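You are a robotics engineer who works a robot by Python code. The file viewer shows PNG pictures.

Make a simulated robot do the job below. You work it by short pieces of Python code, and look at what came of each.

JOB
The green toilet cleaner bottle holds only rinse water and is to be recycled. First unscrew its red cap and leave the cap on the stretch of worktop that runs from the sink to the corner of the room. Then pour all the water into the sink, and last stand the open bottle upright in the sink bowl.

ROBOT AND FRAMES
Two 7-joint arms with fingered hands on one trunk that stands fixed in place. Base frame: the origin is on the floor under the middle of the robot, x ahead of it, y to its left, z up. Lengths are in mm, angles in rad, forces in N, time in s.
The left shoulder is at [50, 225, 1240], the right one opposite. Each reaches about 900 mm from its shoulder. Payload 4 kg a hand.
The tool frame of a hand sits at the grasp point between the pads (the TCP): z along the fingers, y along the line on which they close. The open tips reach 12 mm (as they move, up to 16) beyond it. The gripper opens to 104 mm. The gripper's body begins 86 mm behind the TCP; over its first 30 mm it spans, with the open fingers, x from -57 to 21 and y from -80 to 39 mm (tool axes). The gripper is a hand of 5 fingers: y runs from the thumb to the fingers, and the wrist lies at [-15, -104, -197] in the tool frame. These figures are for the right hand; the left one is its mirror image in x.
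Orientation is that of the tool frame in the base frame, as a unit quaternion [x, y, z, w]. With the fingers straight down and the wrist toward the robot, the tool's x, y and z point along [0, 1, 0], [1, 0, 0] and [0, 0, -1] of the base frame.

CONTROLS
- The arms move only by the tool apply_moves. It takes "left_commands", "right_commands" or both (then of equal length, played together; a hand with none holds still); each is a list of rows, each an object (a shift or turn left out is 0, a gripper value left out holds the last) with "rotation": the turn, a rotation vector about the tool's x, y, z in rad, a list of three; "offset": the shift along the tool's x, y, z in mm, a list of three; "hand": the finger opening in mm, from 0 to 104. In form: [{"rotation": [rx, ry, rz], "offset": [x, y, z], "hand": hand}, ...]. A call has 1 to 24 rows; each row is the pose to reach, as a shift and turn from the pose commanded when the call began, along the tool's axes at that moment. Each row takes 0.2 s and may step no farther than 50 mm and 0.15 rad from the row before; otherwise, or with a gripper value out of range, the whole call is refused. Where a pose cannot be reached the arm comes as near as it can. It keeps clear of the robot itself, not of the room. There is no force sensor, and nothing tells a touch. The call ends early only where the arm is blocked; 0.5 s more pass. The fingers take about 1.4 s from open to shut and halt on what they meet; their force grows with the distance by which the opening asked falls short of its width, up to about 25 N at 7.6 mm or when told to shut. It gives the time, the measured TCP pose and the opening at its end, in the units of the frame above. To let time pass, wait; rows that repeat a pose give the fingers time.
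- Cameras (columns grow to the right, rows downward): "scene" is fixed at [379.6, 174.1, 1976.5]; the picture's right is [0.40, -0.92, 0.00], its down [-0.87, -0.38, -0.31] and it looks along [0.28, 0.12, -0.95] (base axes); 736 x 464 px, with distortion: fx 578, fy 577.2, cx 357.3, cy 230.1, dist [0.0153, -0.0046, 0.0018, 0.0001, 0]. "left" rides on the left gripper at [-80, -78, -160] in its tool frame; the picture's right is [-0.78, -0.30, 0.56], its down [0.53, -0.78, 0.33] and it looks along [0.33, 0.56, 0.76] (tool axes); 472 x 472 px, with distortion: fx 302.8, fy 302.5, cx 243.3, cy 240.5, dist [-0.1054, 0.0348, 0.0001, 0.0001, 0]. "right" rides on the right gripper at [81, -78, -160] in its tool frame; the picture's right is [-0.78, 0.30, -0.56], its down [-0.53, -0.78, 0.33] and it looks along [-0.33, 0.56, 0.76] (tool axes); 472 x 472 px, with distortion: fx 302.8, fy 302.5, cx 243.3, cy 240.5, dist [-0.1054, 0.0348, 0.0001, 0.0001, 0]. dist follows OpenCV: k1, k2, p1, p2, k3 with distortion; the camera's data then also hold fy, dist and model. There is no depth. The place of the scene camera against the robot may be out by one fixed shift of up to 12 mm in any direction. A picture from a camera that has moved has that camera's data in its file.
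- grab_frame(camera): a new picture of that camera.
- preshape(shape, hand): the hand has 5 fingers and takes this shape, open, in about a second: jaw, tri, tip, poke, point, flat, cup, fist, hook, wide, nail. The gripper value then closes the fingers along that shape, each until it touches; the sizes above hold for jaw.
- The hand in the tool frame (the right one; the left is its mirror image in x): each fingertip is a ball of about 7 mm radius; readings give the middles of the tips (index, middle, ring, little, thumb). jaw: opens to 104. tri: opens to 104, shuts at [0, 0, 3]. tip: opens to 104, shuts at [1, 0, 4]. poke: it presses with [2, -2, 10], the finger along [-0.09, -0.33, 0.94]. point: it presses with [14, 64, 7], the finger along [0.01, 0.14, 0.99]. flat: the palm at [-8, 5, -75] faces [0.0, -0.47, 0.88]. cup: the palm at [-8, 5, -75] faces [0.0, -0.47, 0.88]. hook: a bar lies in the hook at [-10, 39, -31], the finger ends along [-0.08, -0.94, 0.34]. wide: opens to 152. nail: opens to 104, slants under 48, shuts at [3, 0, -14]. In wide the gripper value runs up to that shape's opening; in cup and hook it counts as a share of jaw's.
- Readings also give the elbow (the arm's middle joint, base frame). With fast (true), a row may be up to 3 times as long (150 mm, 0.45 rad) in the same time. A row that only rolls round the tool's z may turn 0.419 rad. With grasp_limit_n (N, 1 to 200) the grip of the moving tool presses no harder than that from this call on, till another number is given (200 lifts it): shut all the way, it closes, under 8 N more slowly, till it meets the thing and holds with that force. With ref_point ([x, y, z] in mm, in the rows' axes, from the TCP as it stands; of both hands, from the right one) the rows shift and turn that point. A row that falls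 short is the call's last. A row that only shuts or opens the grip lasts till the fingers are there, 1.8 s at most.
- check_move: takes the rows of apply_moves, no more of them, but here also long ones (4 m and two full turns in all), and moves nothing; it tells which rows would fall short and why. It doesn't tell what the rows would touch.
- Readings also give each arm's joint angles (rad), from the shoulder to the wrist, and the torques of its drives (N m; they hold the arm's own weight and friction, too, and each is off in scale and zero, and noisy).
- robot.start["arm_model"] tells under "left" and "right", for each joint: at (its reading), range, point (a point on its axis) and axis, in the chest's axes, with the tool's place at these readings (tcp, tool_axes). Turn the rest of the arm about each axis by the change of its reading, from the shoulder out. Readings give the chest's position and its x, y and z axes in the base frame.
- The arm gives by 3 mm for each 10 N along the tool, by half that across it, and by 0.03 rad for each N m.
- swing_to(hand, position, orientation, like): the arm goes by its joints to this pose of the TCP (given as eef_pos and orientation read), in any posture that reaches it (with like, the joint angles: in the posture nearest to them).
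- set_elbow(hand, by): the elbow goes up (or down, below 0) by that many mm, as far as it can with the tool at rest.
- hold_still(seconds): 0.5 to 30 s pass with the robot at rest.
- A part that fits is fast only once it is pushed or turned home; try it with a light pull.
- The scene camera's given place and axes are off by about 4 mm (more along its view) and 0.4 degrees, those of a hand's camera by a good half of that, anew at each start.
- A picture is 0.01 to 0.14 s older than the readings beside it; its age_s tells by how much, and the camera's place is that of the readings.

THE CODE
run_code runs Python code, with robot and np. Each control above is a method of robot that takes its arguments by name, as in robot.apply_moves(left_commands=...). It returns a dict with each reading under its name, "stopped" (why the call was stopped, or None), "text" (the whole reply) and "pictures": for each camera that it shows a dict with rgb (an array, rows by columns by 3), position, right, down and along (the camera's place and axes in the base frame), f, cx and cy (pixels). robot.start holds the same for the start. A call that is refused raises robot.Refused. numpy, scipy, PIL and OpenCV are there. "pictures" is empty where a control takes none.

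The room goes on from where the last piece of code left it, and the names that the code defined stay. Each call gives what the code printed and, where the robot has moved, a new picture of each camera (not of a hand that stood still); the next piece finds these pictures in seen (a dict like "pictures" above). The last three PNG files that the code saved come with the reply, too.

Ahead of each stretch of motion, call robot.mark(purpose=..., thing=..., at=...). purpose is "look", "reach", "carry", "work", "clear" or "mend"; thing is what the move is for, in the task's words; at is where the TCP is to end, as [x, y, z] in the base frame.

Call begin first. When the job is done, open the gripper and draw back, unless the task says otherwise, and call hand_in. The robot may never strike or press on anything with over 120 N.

Request:
begin()

```text
The code runs in /workdir/runs/start0.
time_s: 0.0
left_eef_pos: [414.6, 410.4, 1296.3]
left_orientation: [0.52, 0.854, 0.0, 0.0]
left_grip_width: 103.6
left_shape: jaw
left_fingertips: [[-5.3, 57.9, 3.0], [10.8, 59.2, 3.5], [27.6, 59.6, -0.1], [42.7, 56.5, -19.1], [0.5, -59.0, 2.0]]
left_joint angles: [0.098, 1.962, 0.485, 2.016, 1.635, -1.555, 1.019]
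left_joint torques: [5.45, 13.97, 7.42, -2.9, -0.57, 0.41, -0.05]
left_elbow: [56.4, 543.0, 1384.0]
right_eef_pos: [462.5, 0.5, 1316.2]
right_orientation: [0.52, 0.854, 0.0, 0.0]
right_grip_width: 103.7
right_shape: jaw
right_fingertips: [[5.6, 58.1, 3.4], [-11.3, 59.1, 4.2], [-27.7, 58.9, 0.5], [-42.7, 57.7, -19.4], [0.0, -58.3, 1.2]]
right_joint angles: [1.911, 0.426, -1.129, 1.798, 1.489, -1.672, 0.92]
right_joint torques: [15.39, 0.38, 8.27, -2.74, -0.79, 0.41, -0.06]
right_elbow: [354.0, -354.5, 1355.9]
chest position: [0.0, -0.7, 1238.7]
chest axes: [[1.0, 0.0, 0.0], [0.0, 1.0, 0.0], [0.0, 0.0, 1.0]]
at 0 s; pictures: scene, right, left
```

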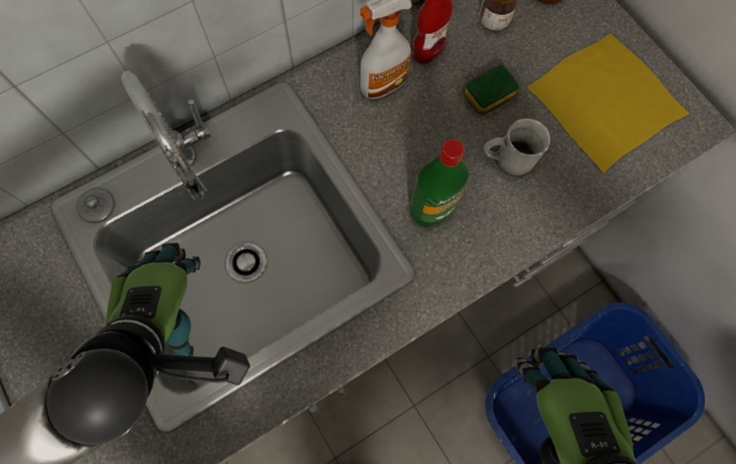

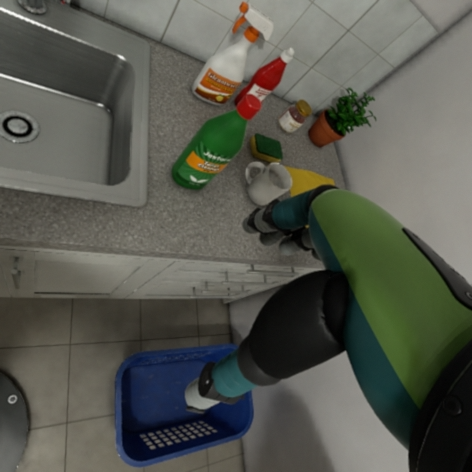

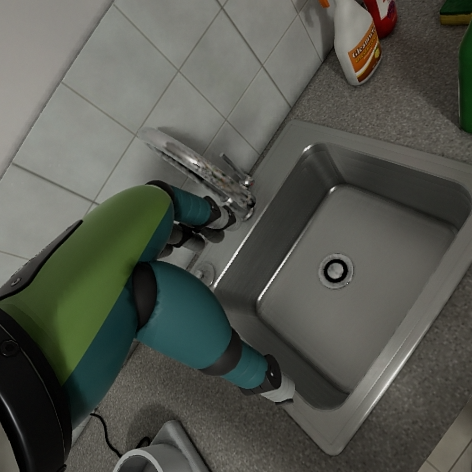

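```python
import json, cv2
from PIL import Image
S=robot.start
print(S.keys())
print(S['text'])
for k,p in S['pictures'].items():
    print(k,{a:(b if a!='rgb' else b.shape) for a,b in p.items()})
print(json.dumps(S['arm_model'],default=lambda o:np.asarray(o).tolist()))
for k,p in S['pictures'].items():
    im=Image.fromarray(p['rgb']); im.resize((im.width*2,im.height*2),Image.LANCZOS).save(f's_{k}.png')
```

```text
dict_keys(['stopped', 'text', 'time_s', 'left_eef_pos', 'left_orientation', 'left_grip_width', 'left_shape', 'left_fingertips', 'left_joint angles', 'left_joint torques', 'left_elbow', 'right_eef_pos', 'right_orientation', 'right_grip_width', 'right_shape', 'right_fingertips', 'right_joint angles', 'right_joint torques', 'right_elbow', 'chest position', 'chest axes', 'pictures', 'arm_model'])
time_s: 0.0
left_eef_pos: [414.6, 410.4, 1296.3]
left_orientation: [0.52, 0.854, 0.0, 0.0]
left_grip_width: 103.6
left_shape: jaw
left_fingertips: [[-5.3, 57.9, 3.0], [10.8, 59.2, 3.5], [27.6, 59.6, -0.1], [42.7, 56.5, -19.1], [0.5, -59.0, 2.0]]
left_joint angles: [0.098, 1.962, 0.485, 2.016, 1.635, -1.555, 1.019]
left_joint torques: [5.45, 13.97, 7.42, -2.9, -0.57, 0.41, -0.05]
left_elbow: [56.4, 543.0, 1384.0]
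right_eef_pos: [462.5, 0.5, 1316.2]
right_orientation: [0.52, 0.854, 0.0, 0.0]
right_grip_width: 103.7
right_shape: jaw
right_fingertips: [[5.6, 58.1, 3.4], [-11.3, 59.1, 4.2], [-27.7, 58.9, 0.5], [-42.7, 57.7, -19.4], [0.0, -58.3, 1.2]]
right_joint angles: [1.911, 0.426, -1.129, 1.798, 1.489, -1.672, 0.92]
right_joint torques: [15.39, 0.38, 8.27, -2.74, -0.79, 0.41, -0.06]
right_elbow: [354.0, -354.5, 1355.9]
chest position: [0.0, -0.7, 1238.7]
chest axes: [[1.0, 0.0, 0.0], [0.0, 1.0, 0.0], [0.0, 0.0, 1.0]]
scene {'position': array([ 379.6,  174.1, 1976.5]), 'right': array([ 0.3987, -0.9171,  0.    ]), 'down': array([-0.8721, -0.3792, -0.3093]), 'along': array([ 0.2836,  0.1233, -0.951 ]), 'f': 578.0, 'cx': 357.3, 'cy': 230.1, 'fy': 577.2, 'dist': array([ 0.0153, -0.0046,  0.0018,  0.0001,  0.    ]), 'model': 'radial', 'age_s': 0.075, 'rgb': (464, 736, 3)}
right {'position': array([ 355.4,   35.6, 1474.8]), 'right': array([ 0.619 , -0.5544,  0.5563]), 'down': array([-0.4454, -0.8312, -0.3328]), 'along': array([ 0.647 , -0.0417, -0.7614]), 'f': 302.8, 'cx': 243.3, 'cy': 240.5, 'fy': 302.5, 'dist': array([-1.054e-01,  3.480e-02,  1.000e-04,  1.000e-04,  0.000e+00]), 'model': 'radial', 'age_s': 0.057, 'rgb': (472, 472, 3)}
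left {'position': array([ 383.5,  303.8, 1456.5]), 'right': array([ 0.0964, -0.8254, -0.5562]), 'down': array([-0.9354,  0.116 , -0.3342]), 'along': array([ 0.3403,  0.5525, -0.7608]), 'f': 302.8, 'cx': 243.3, 'cy': 240.5, 'fy': 302.5, 'dist': array([-1.054e-01,  3.480e-02,  1.000e-04,  1.000e-04,  0.000e+00]), 'model': 'radial', 'age_s': 0.039, 'rgb': (472, 472, 3)}
{"left": {"at": [0.09809, 1.96088, 0.48573, 2.01655, 1.63607, -1.55439, 1.02014], "range": [[-1.15192, 2.96706], [-0.40143, 2.56563], [-2.56563, 2.56563], [0.03491, 2.51327], [-2.86234, 2.86234], [-2.00713, 2.00713], [-3.00197, 3.00197]], "point": [[50.0, 155.0, 0.0], [50.0, 225.0, 0.0], [46.1, 322.1, 39.7], [53.7, 545.2, 142.8], [141.8, 501.3, 186.0], [315.0, 375.8, 253.9], [344.5, 391.1, 210.0]], "axis": [[0.0, -1.0, 0.0], [0.9952, 0.0, 0.0979], [0.0372, -0.9249, -0.3785], [0.5447, 0.3363, -0.7682], [-0.772, 0.559, -0.3026], [-0.3625, -0.7782, -0.5129], [-0.5348, -0.277, 0.7983]], "slides": [false, false, false, false, false, false, false], "tcp": [414.8, 410.6, 56.8], "tool_axes": [[-0.4607, 0.8876, -0.0007], [0.8876, 0.4607, 0.0006], [0.0009, -0.0004, -1.0]]}, "right": {"at": [1.91114, 0.42534, -1.12993, 1.79717, 1.48929, -1.67255, 0.91961], "range": [[-1.15192, 2.96706], [-0.40143, 2.56563], [-2.56563, 2.56563], [0.03491, 2.51327], [-2.86234, 2.86234], [-2.00713, 2.00713], [-3.00197, 3.00197]], "point": [[50.0, -155.0, 0.0], [50.0, -225.0, 0.0], [140.2, -268.3, 31.9], [354.7, -352.9, 117.0], [373.6, -262.7, 172.2], [376.1, -61.8, 272.1], [405.5, -46.6, 228.2]], "axis": [[0.0, -1.0, 0.0], [0.3338, 0.0, -0.9426], [0.8587, -0.4126, 0.304], [-0.4678, -0.3887, 0.7938], [0.0112, 0.8954, 0.4451], [0.8427, -0.2481, 0.4778], [0.5343, 0.2768, -0.7987]], "slides": [false, false, false, false, false, false, false],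 "tcp": [461.9, -0.4, 74.9], "tool_axes": [[-0.4584, 0.8888, 0.0013], [0.8888, 0.4584, -0.0001], [-0.0007, 0.0011, -1.0]]}}
at 0 s; pictures: s_scene.png, s_right.png, s_left.png
```

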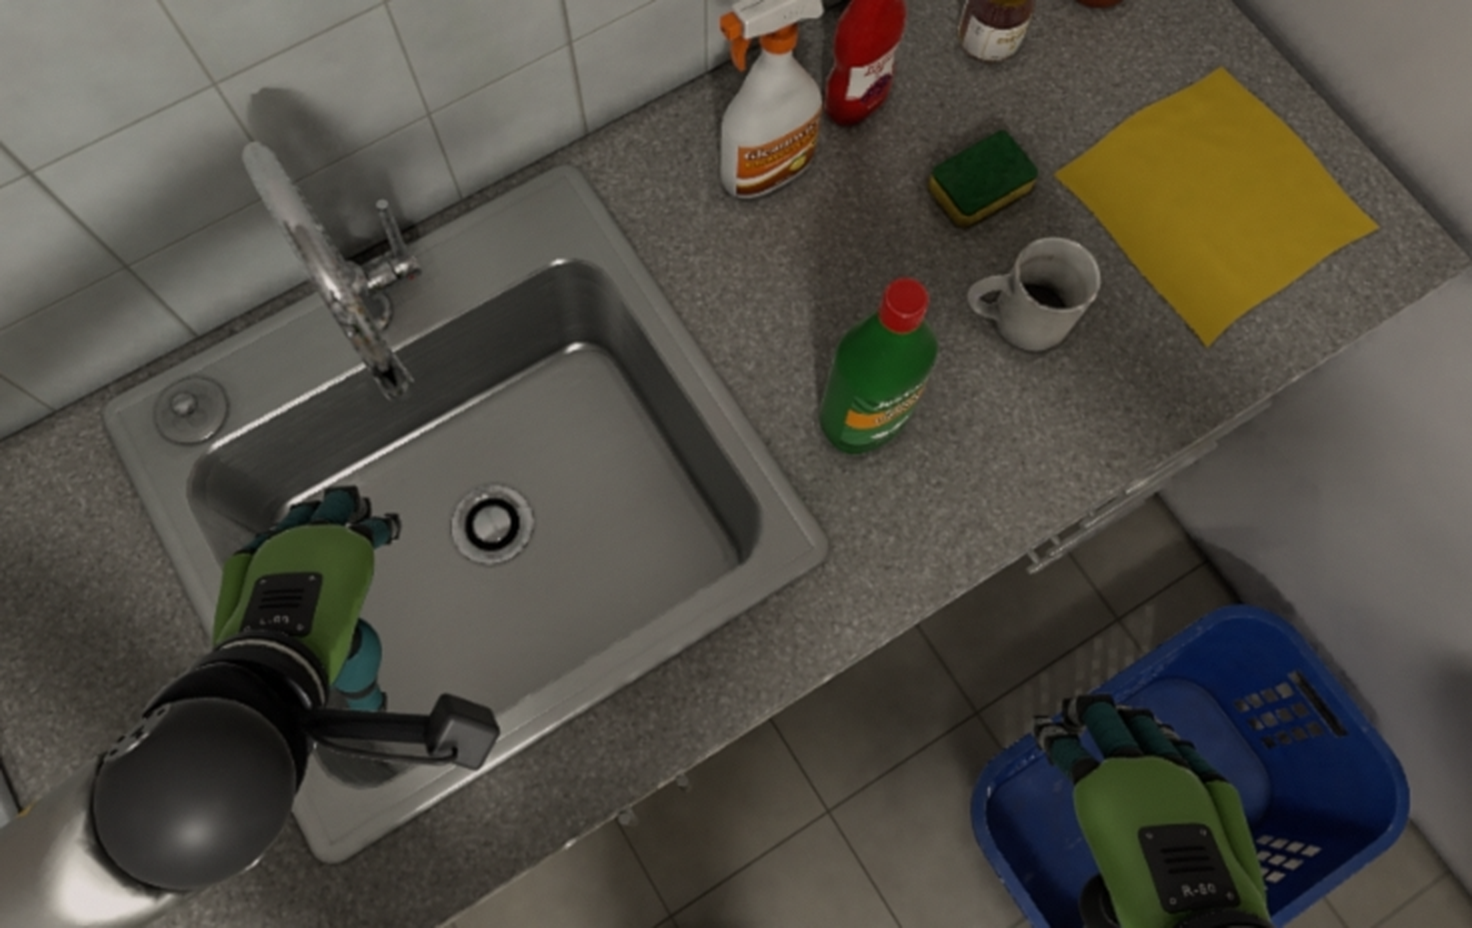

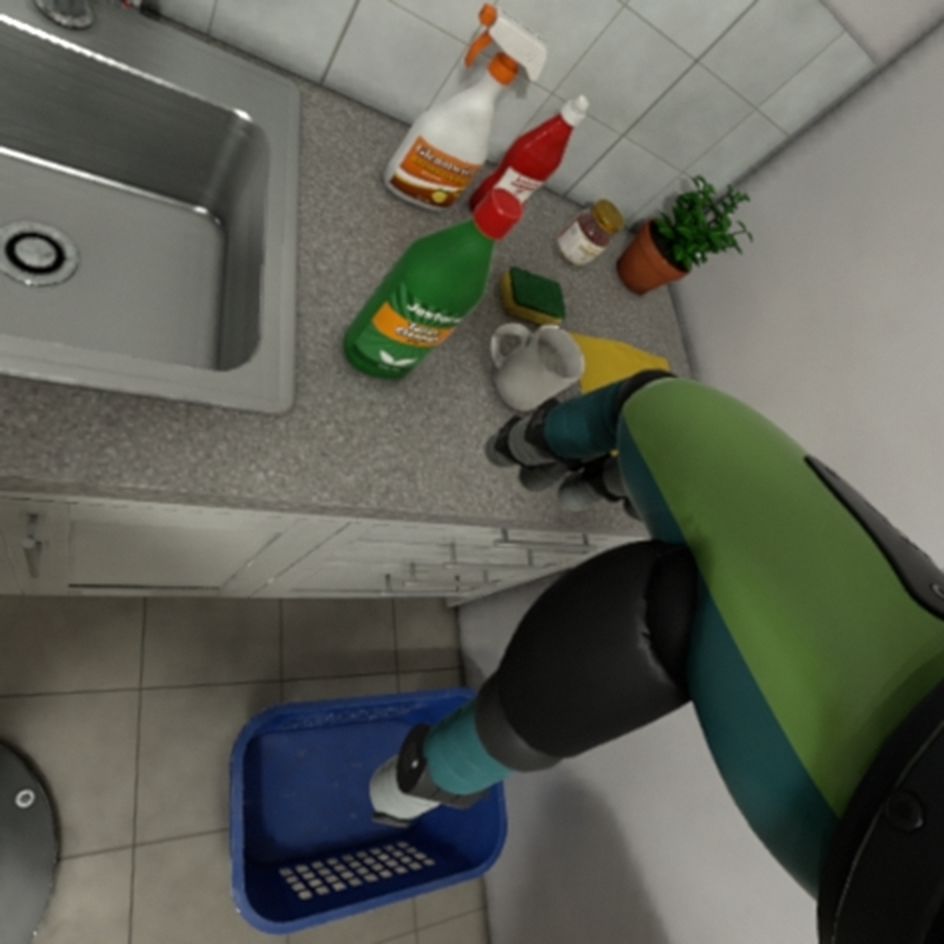

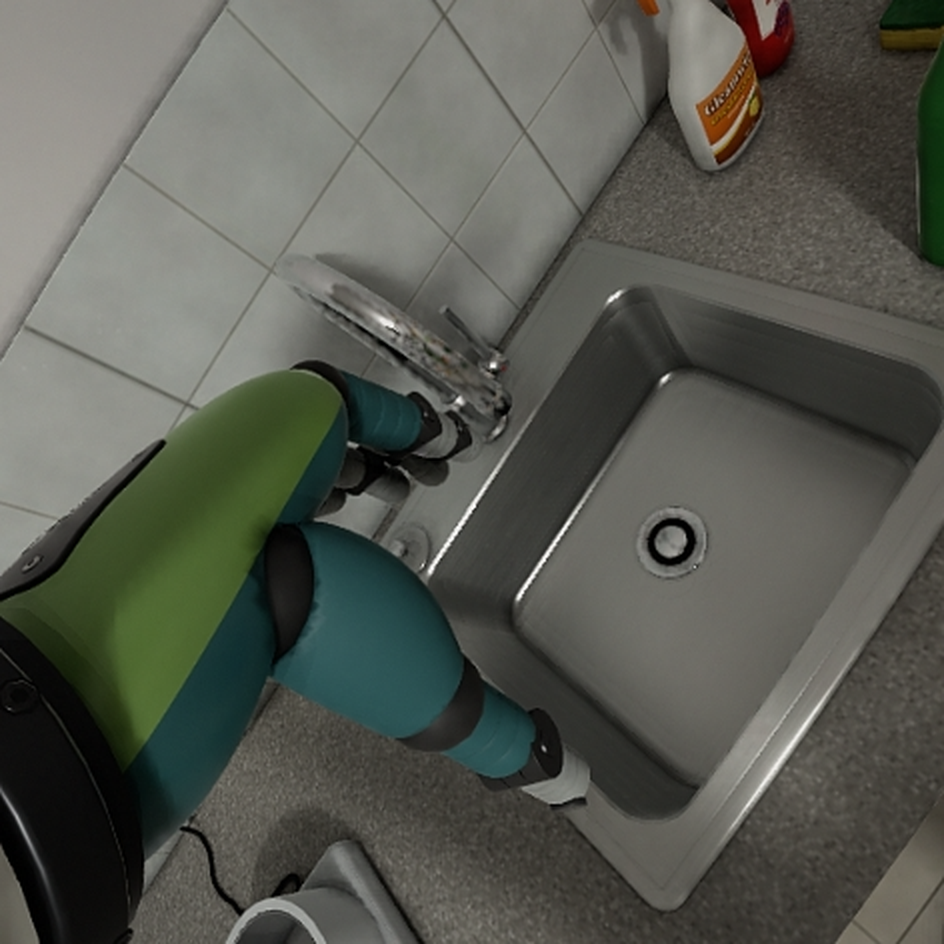

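```python
from scipy.spatial.transform import Rotation as Rot
np.set_printoptions(precision=1,suppress=True,linewidth=160)
def Kd(p): return np.array([[p['f'],0,p['cx']],[0,p.get('fy',p['f']),p['cy']],[0,0,1.]]),np.array(p.get('dist',np.zeros(5)),float)
def RC(p): return np.array([p['right'],p['down'],p['along']],float)
def ray(p,uv):
    K,d=Kd(p)
    x=cv2.undistortPointsIter(np.array([[uv]],float),K,d,None,None,(cv2.TERM_CRITERIA_COUNT|cv2.TERM_CRITERIA_EPS,100,1e-9))[0,0]
    v=RC(p).T@np.array([x[0],x[1],1]); return np.array(p['position'],float),v/np.linalg.norm(v)
def proj(p,P):
    P=np.atleast_2d(np.array(P,float)); K,d=Kd(p)
    c=(P-np.array(p['position']))@RC(p).T
    return cv2.projectPoints(c,np.zeros(3),np.zeros(3),K,d)[0][:,0]
def tri(obs):
    A=np.zeros((3,3));b=np.zeros(3);rs=[]
    for p,uv in obs:
        o,v=ray(p,uv);M=np.eye(3)-np.outer(v,v);A+=M;b+=M@o;rs.append((o,v))
    P=np.linalg.solve(A,b)
    return P,[round(float(np.linalg.norm(np.cross(P-o,v))),1) for o,v in rs]
def onz(p,uv,z):
    o,v=ray(p,uv);return o+v*(z-o[2])/v[2]
def crop(p,box,s,name,pts=None,grid=10,gain=1.0):
    x0,y0,x1,y1=box
    a=np.clip(p['rgb'][y0:y1,x0:x1].astype(float)*gain,0,255).astype(np.uint8)
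    im=cv2.resize(a,None,fx=s,fy=s,interpolation=cv2.INTER_CUBIC)
    if grid:
        for x in range((x0//grid+1)*grid,x1,grid):
            X=int((x-x0+.5)*s);cv2.line(im,(X,0),(X,6),(255,255,0),1)
            if x%(2*grid)==0: cv2.putText(im,str(x),(X-12,18),0,.4,(255,255,0),1)
        for y in range((y0//grid+1)*grid,y1,grid):
            Y=int((y-y0+.5)*s);cv2.line(im,(0,Y),(6,Y),(255,255,0),1)
            if y%(2*grid)==0: cv2.putText(im,str(y),(8,Y+4),0,.4,(255,255,0),1)
    if pts is not None:
        for u,v in pts:
            if abs(u)<5000 and abs(v)<5000: cv2.circle(im,(int((u-x0+.5)*s),int((v-y0+.5)*s)),1,(0,255,255),-1)
    Image.fromarray(im).save(name); return im
P0=S['pictures'];sc,rc,lc=P0['scene'],P0['right'],P0['left']
h=lambda u,v:(u/2-.25,v/2-.25)
print('drain',tri([(sc,h(491,523)),(rc,h(33,253)),(lc,h(672,541))]))
print('captop',tri([(sc,h(906,297)),(rc,h(506,205))]))
print('sink back right',tri([(sc,h(570,165)),(rc,h(298,83)),(lc,h(585,240))]))
print('sink front right',tri([(sc,h(826,553)),(rc,h(289,410))]))
print('sink front left',tri([(sc,h(330,861)),(lc,h(668,909))]))
print('plug',tri([(sc,h(184,402)),(lc,h(399,548))]))
print('lever',tri([(sc,h(383,204)),(lc,h(445,311))]))
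crop(sc,(390,120,500,240),8,'a.png',gain=1.4);crop(rc,(160,80,280,200),8,'b.png',gain=1.3)
```

```text
drain (array([579.8, 526.7, 760.5]), [0.2, 3.5, 3.3])
captop (array([ 793.2,  198.2, 1181.5]), [1.9, 1.9])
sink back right (array([923.5, 575.1, 935. ]), [1.9, 2.2, 2.9])
sink front right (array([648.4, 179.1, 938.1]), [0.6, 0.6])
sink front left (array([227.4, 480.6, 893.8]), [2.8, 2.8])
plug (array([541.5, 794.4, 944.8]), [1.5, 1.5])
lever (array([ 751.6,  657.4, 1072. ]), [0.7, 0.7])
at 0 s; pictures: a.png, b.png
```

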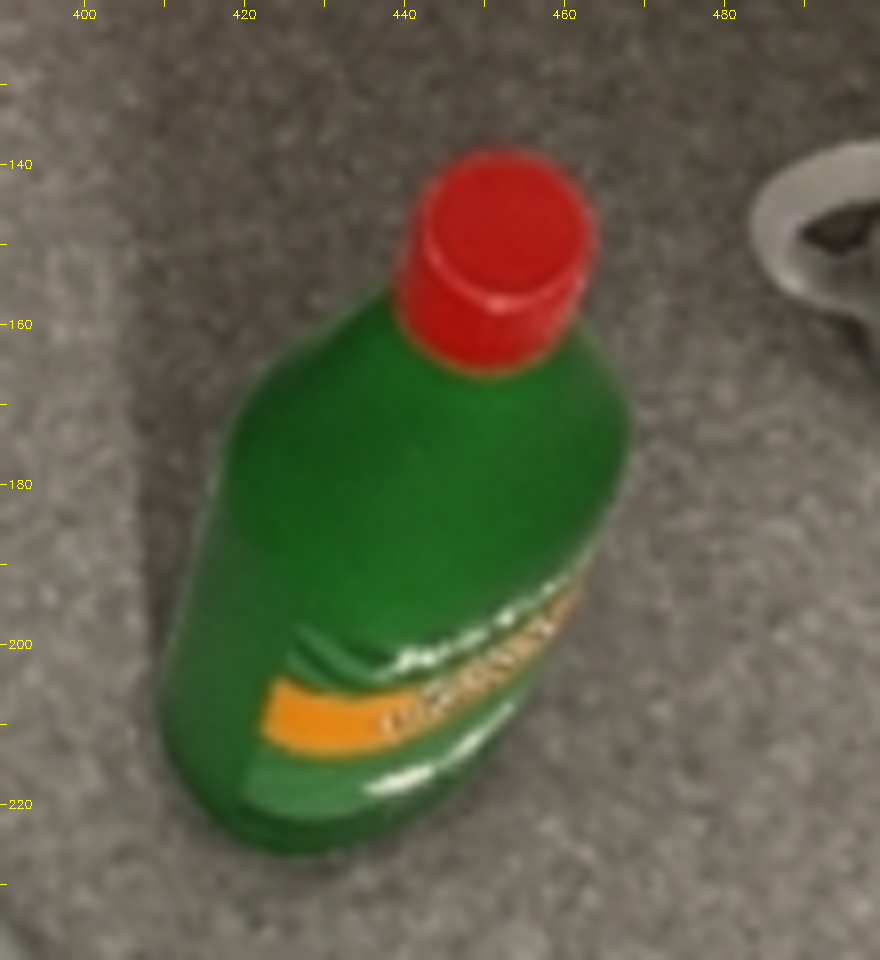

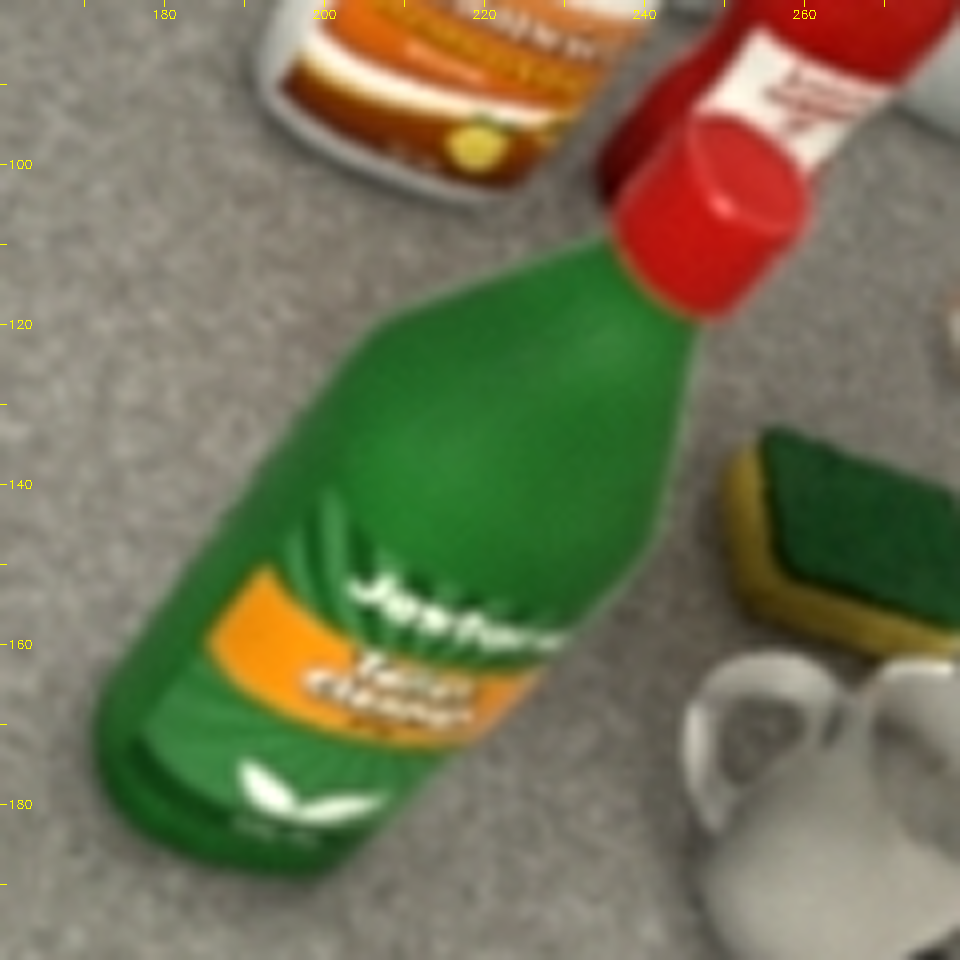

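```python
def ortho(p,z,xr,yr,res=1.0):
    xs=np.arange(xr[1],xr[0],-res);ys=np.arange(yr[1],yr[0],-res)
    X,Y=np.meshgrid(xs,ys,indexing='ij')
    P=np.c_[X.ravel(),Y.ravel(),np.full(X.size,z)]
    c=(P-np.array(p['position']))@RC(p).T
    K,d=Kd(p);x=c[:,0]/c[:,2];y=c[:,1]/c[:,2];r2=x*x+y*y;k=1+d[0]*r2+d[1]*r2*r2
    u=K[0,0]*(x*k+2*d[2]*x*y+d[3]*(r2+2*x*x))+K[0,2];v=K[1,1]*(y*k+d[2]*(r2+2*y*y)+2*d[3]*x*y)+K[1,2]
    u[c[:,2]<=0]=-10
    return cv2.remap(p['rgb'],u.reshape(X.shape).astype(np.float32),v.reshape(X.shape).astype(np.float32),cv2.INTER_CUBIC)
def gridim(im,xr,yr,res=1.0,step=100):
    im=im.copy()
    for x in range(int(np.ceil(xr[0]/step))*step,int(xr[1]),step):
        r=int((xr[1]-x)/res);cv2.line(im,(0,r),(im.shape[1],r),(255,255,0),1);cv2.putText(im,f'x{x}',(2,r-2),0,.45,(0,255,255),1)
    for y in range(int(np.ceil(yr[0]/step))*step,int(yr[1]),step):
        c=int((yr[1]-y)/res);cv2.line(im,(c,0),(c,im.shape[0]),(255,255,0),1);cv2.putText(im,f'y{y}',(c+2,12),0,.45,(0,255,255),1)
    return im
xr=(200,1300);yr=(-400,950)
Image.fromarray(gridim(np.clip(ortho(sc,933,xr,yr)*1.4,0,255).astype(np.uint8),xr,yr)).save('a.png')
Image.fromarray(gridim(ortho(rc,933,xr,yr),xr,yr)).save('b.png')
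Image.fromarray(gridim(np.clip(ortho(lc,933,xr,yr)*1.4,0,255).astype(np.uint8),xr,yr)).save('c.png')
```

```text
at 0 s; pictures: a.png, b.png, c.png
```

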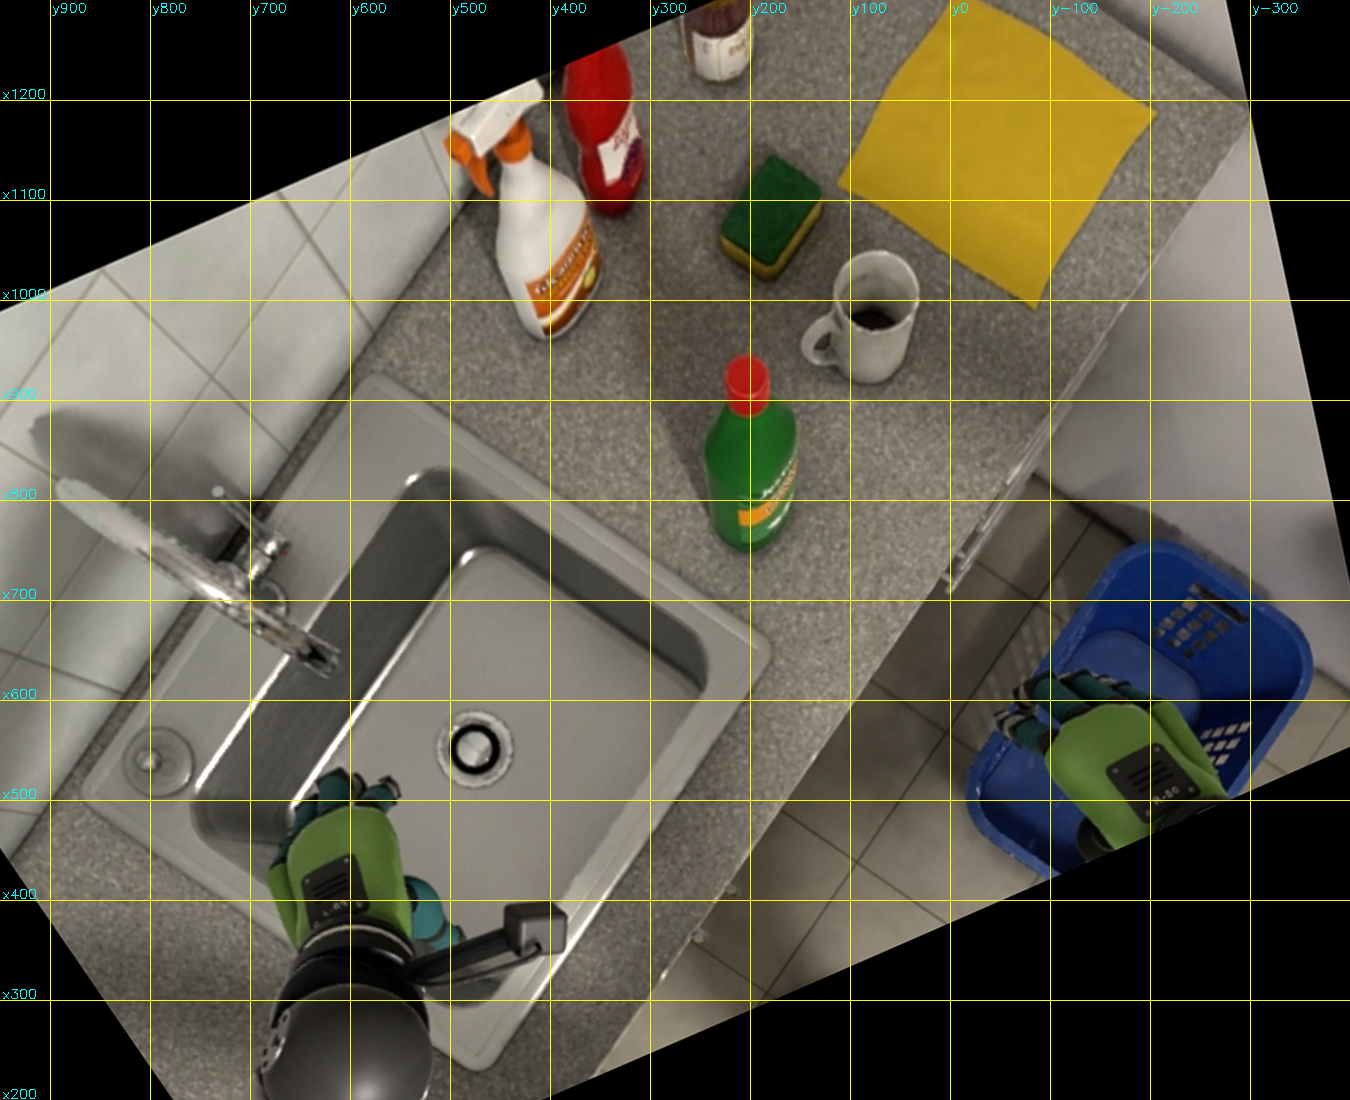

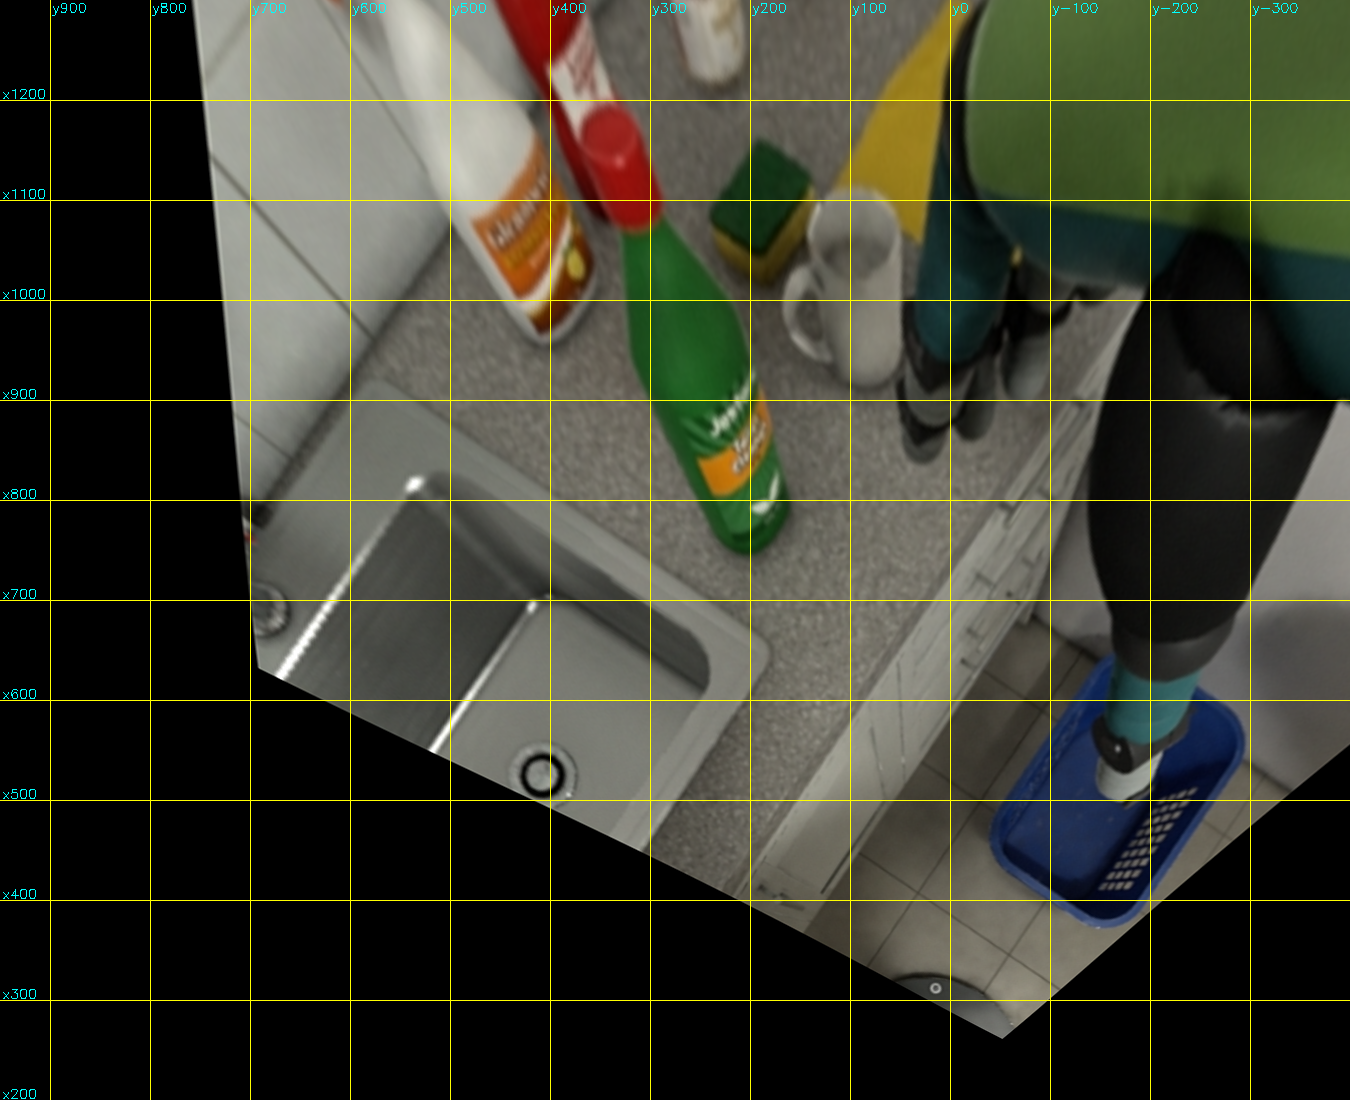

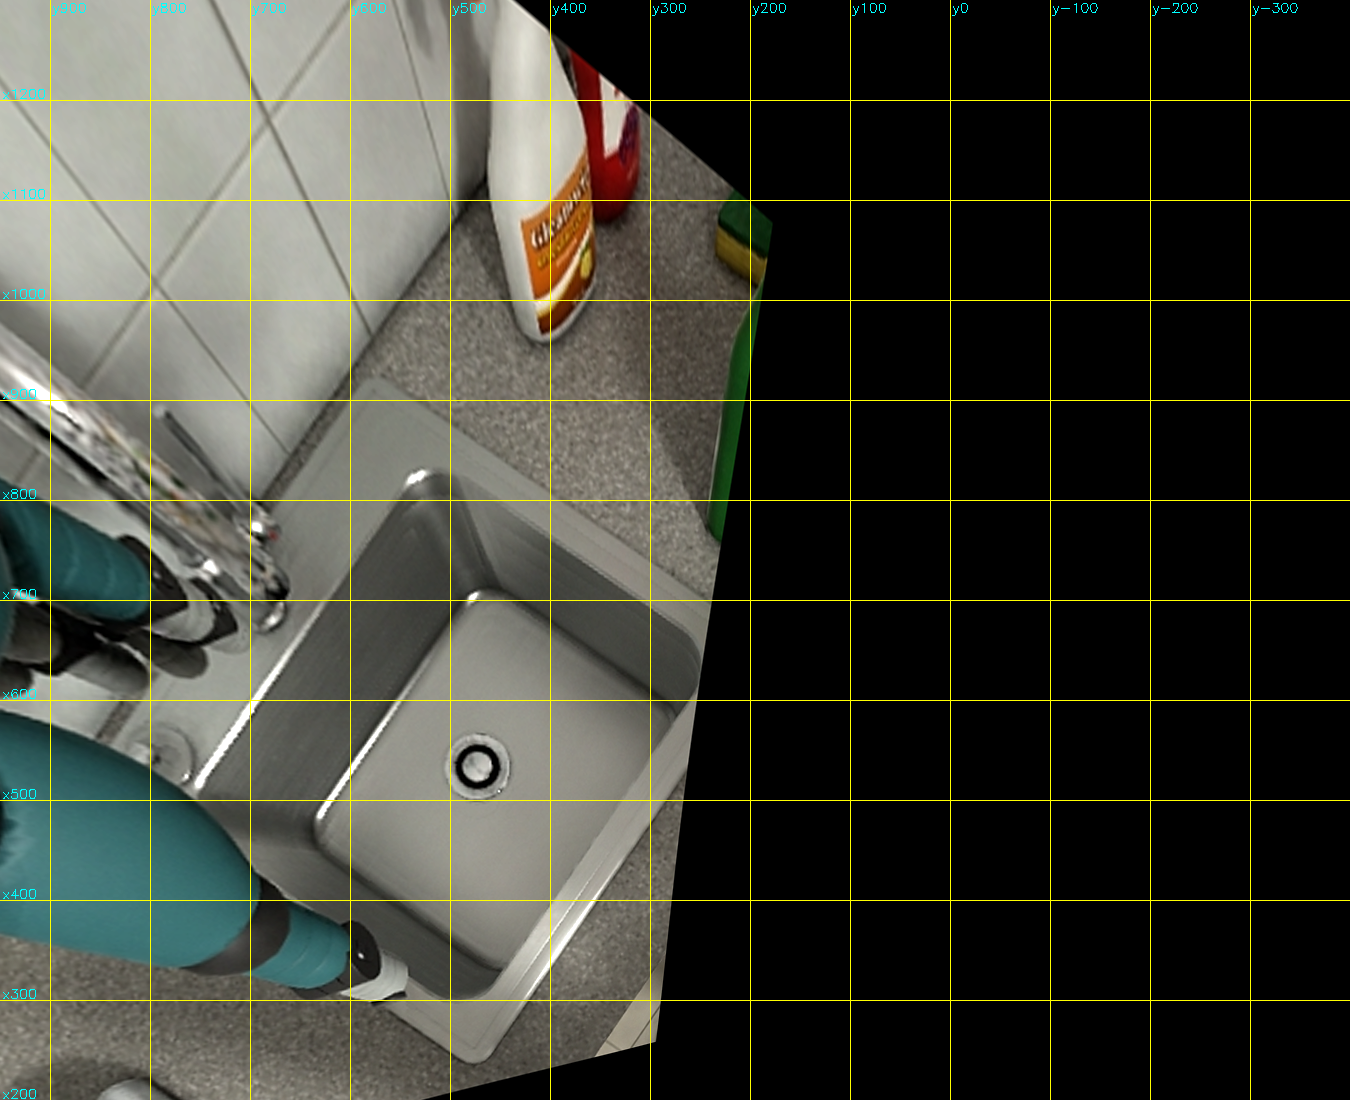

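```python
from scipy.optimize import least_squares
# outline points from the enlarged crops
def un(pts,box,s): return [((x/s-.5)+box[0],(y/s-.5)+box[1]) for x,y in pts]
sc_body=un([(385,291),(330,325),(270,368),(238,410),(222,460),(200,550),(178,630),(162,700),(165,750),(195,805),(250,848),(300,857),(360,843),(430,805),(490,750),(530,690),(580,590),(620,490),(632,420),(612,365),(580,322)],(390,120),8)
rc_body=un([(605,238),(500,275),(400,312),(360,345),(300,425),(230,510),(160,610),(105,700),(95,745),(115,800),(180,850),(260,872),(315,875),(360,842),(450,762),(540,675),(610,600),(650,548),(672,460),(697,340)],(160,80),8)
sc_cap=un([(505,150),(560,168),(592,210),(595,255),(575,320),(545,360),(490,376),(435,357),(402,315),(398,280),(420,205),(455,163)],(390,120),8)
rc_cap=un([(720,115),(775,135),(807,185),(808,215),(775,262),(730,315),(700,320),(650,290),(618,245),(613,210),(650,165),(692,122)],(160,80),8)
th=np.linspace(0,2*np.pi,72,endpoint=False)
def ring(cx,cy,z,a,b,ang,n=2.0):
    c,s=np.cos(th),np.sin(th)
    u=a*np.sign(c)*np.abs(c)**(2/n);v=b*np.sign(s)*np.abs(s)**(2/n)
    return np.c_[cx+u*np.cos(ang)-v*np.sin(ang),cy+u*np.sin(ang)+v*np.cos(ang),np.full(len(th),z)]
def hullres(p,P,pts):
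    H=cv2.convexHull((proj(p,P)*100).astype(np.float32))
    return [cv2.pointPolygonTest(H,(float(u*100),float(v*100)),True)/100 for u,v in pts]
def capm(q): return np.r_[ring(q[0],q[1],q[2],q[4],q[4],0),ring(q[0],q[1],q[3],q[4],q[4],0)]
r=least_squares(lambda q:np.r_[hullres(sc,capm(q),sc_cap),hullres(rc,capm(q),rc_cap)],[793,198,1181,1150,16],diff_step=1e-3,x_scale=1)
print('cap',r.x,np.abs(r.fun).mean());capq=r.x
def bodym(q):
    cx,cy,a,b,ang,zs,zn,rn,z0,a2,b2=q
    return np.r_[ring(cx,cy,z0,a-3,b-3,ang),ring(cx,cy,z0+5,a,b,ang),ring(cx,cy,zs,a2,b2,ang),ring(cx,cy,zn,rn,rn,ang)]
def f(q): return np.r_[hullres(sc,bodym(q),sc_body),hullres(rc,bodym(q),rc_body),(q[8]-932)*.2,(q[2]-q[9])*.2,(q[3]-q[10])*.2,(q[6]-1150)*.1]
r=least_squares(f,[793,198,48,30,-.6,1080,1150,15,932,48,30],diff_step=1e-3)
print(np.round(r.x,2).tolist(),np.abs(r.fun).mean());bq=r.x
PP=np.r_[bodym(bq),capm(capq)]
crop(sc,(390,120,500,240),8,'a.png',gain=1.4,pts=proj(sc,PP));crop(rc,(160,80,280,200),8,'b.png',gain=1.3,pts=proj(rc,PP));crop(lc,(400,0,472,150),6,'c.png',gain=1.5,pts=proj(lc,PP))
```

```text
cap [ 791.2  197.4 1183.6 1158.9   17.5] 0.8551327077261082
[784.68, 196.81, 43.11, 33.46, -0.7, 1095.59, 1147.35, 15.41, 934.0, 44.21, 35.08] 0.5211061046742758
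at 0 s; pictures: a.png, b.png, c.png
```

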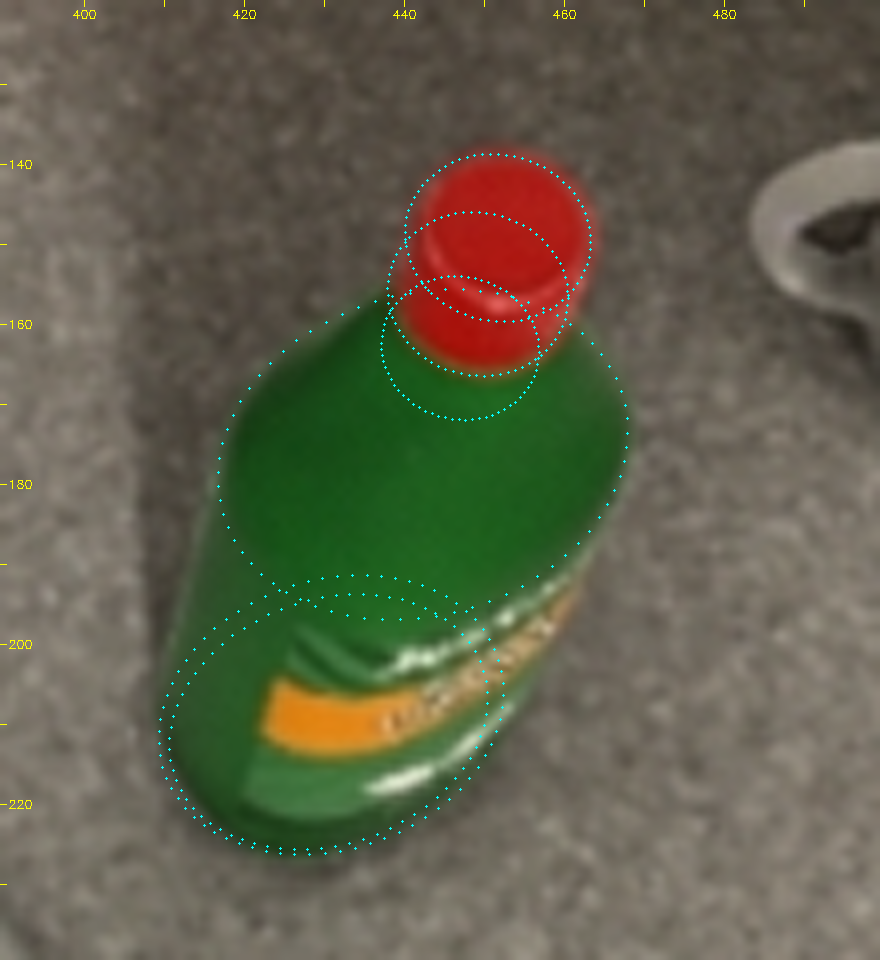

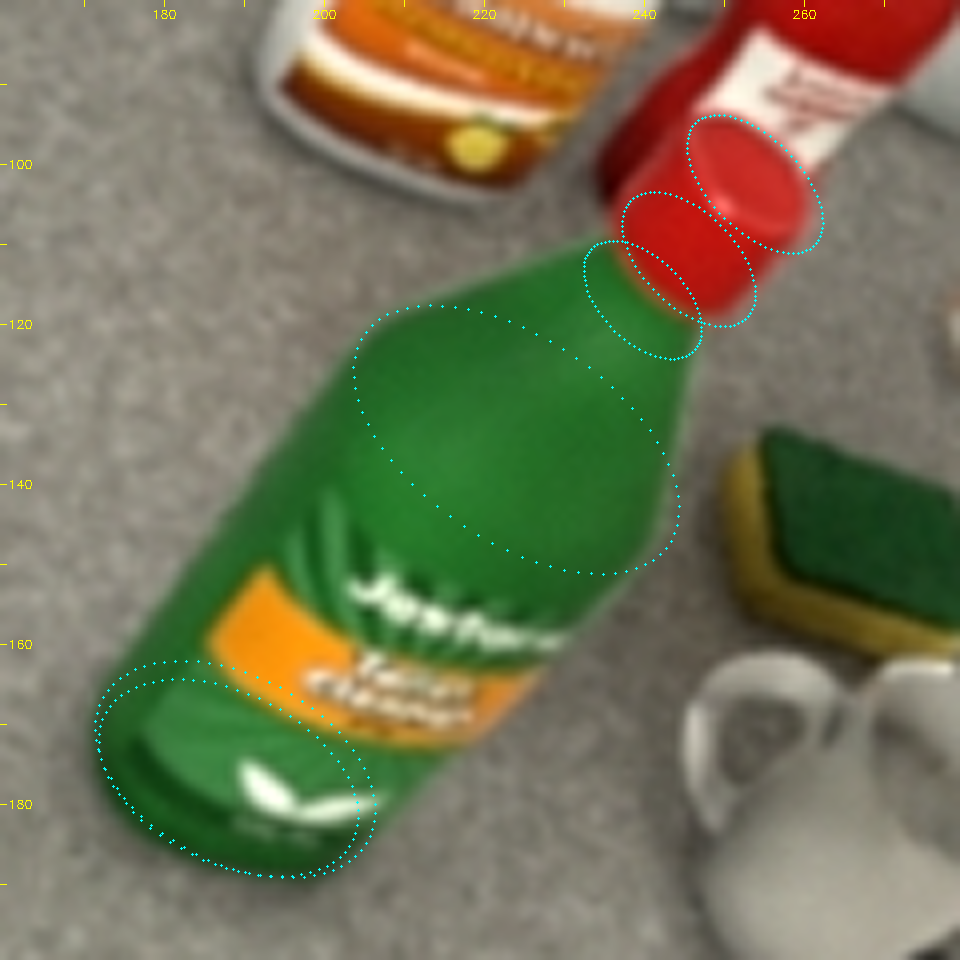

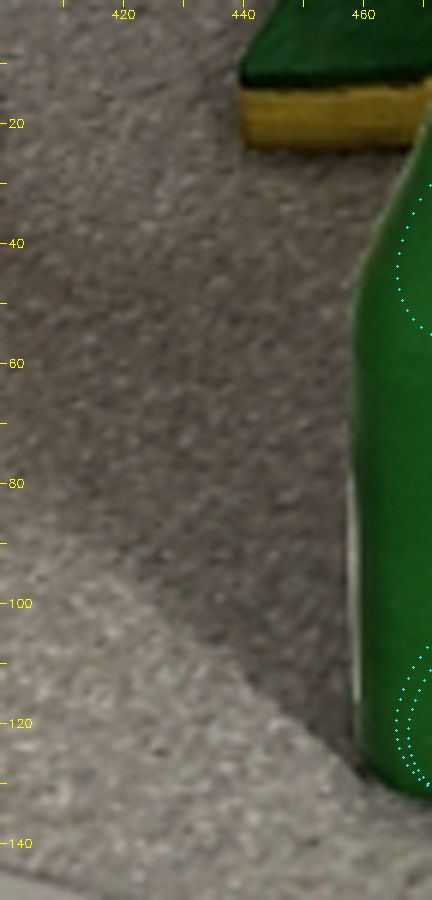

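```python
crop(sc,(100,55,230,215),6,'a.png',gain=1.4);crop(lc,(120,110,280,250),6,'b.png',gain=1.4)
ims=[gridim(np.clip(ortho(p,762,(250,900),(200,850))*1.4,0,255).astype(np.uint8),(250,900),(200,850)) for p in (sc,lc,rc)]
Image.fromarray(np.hstack(ims)).save('c.png')
```

```text
at 0 s; pictures: a.png, b.png, c.png
```

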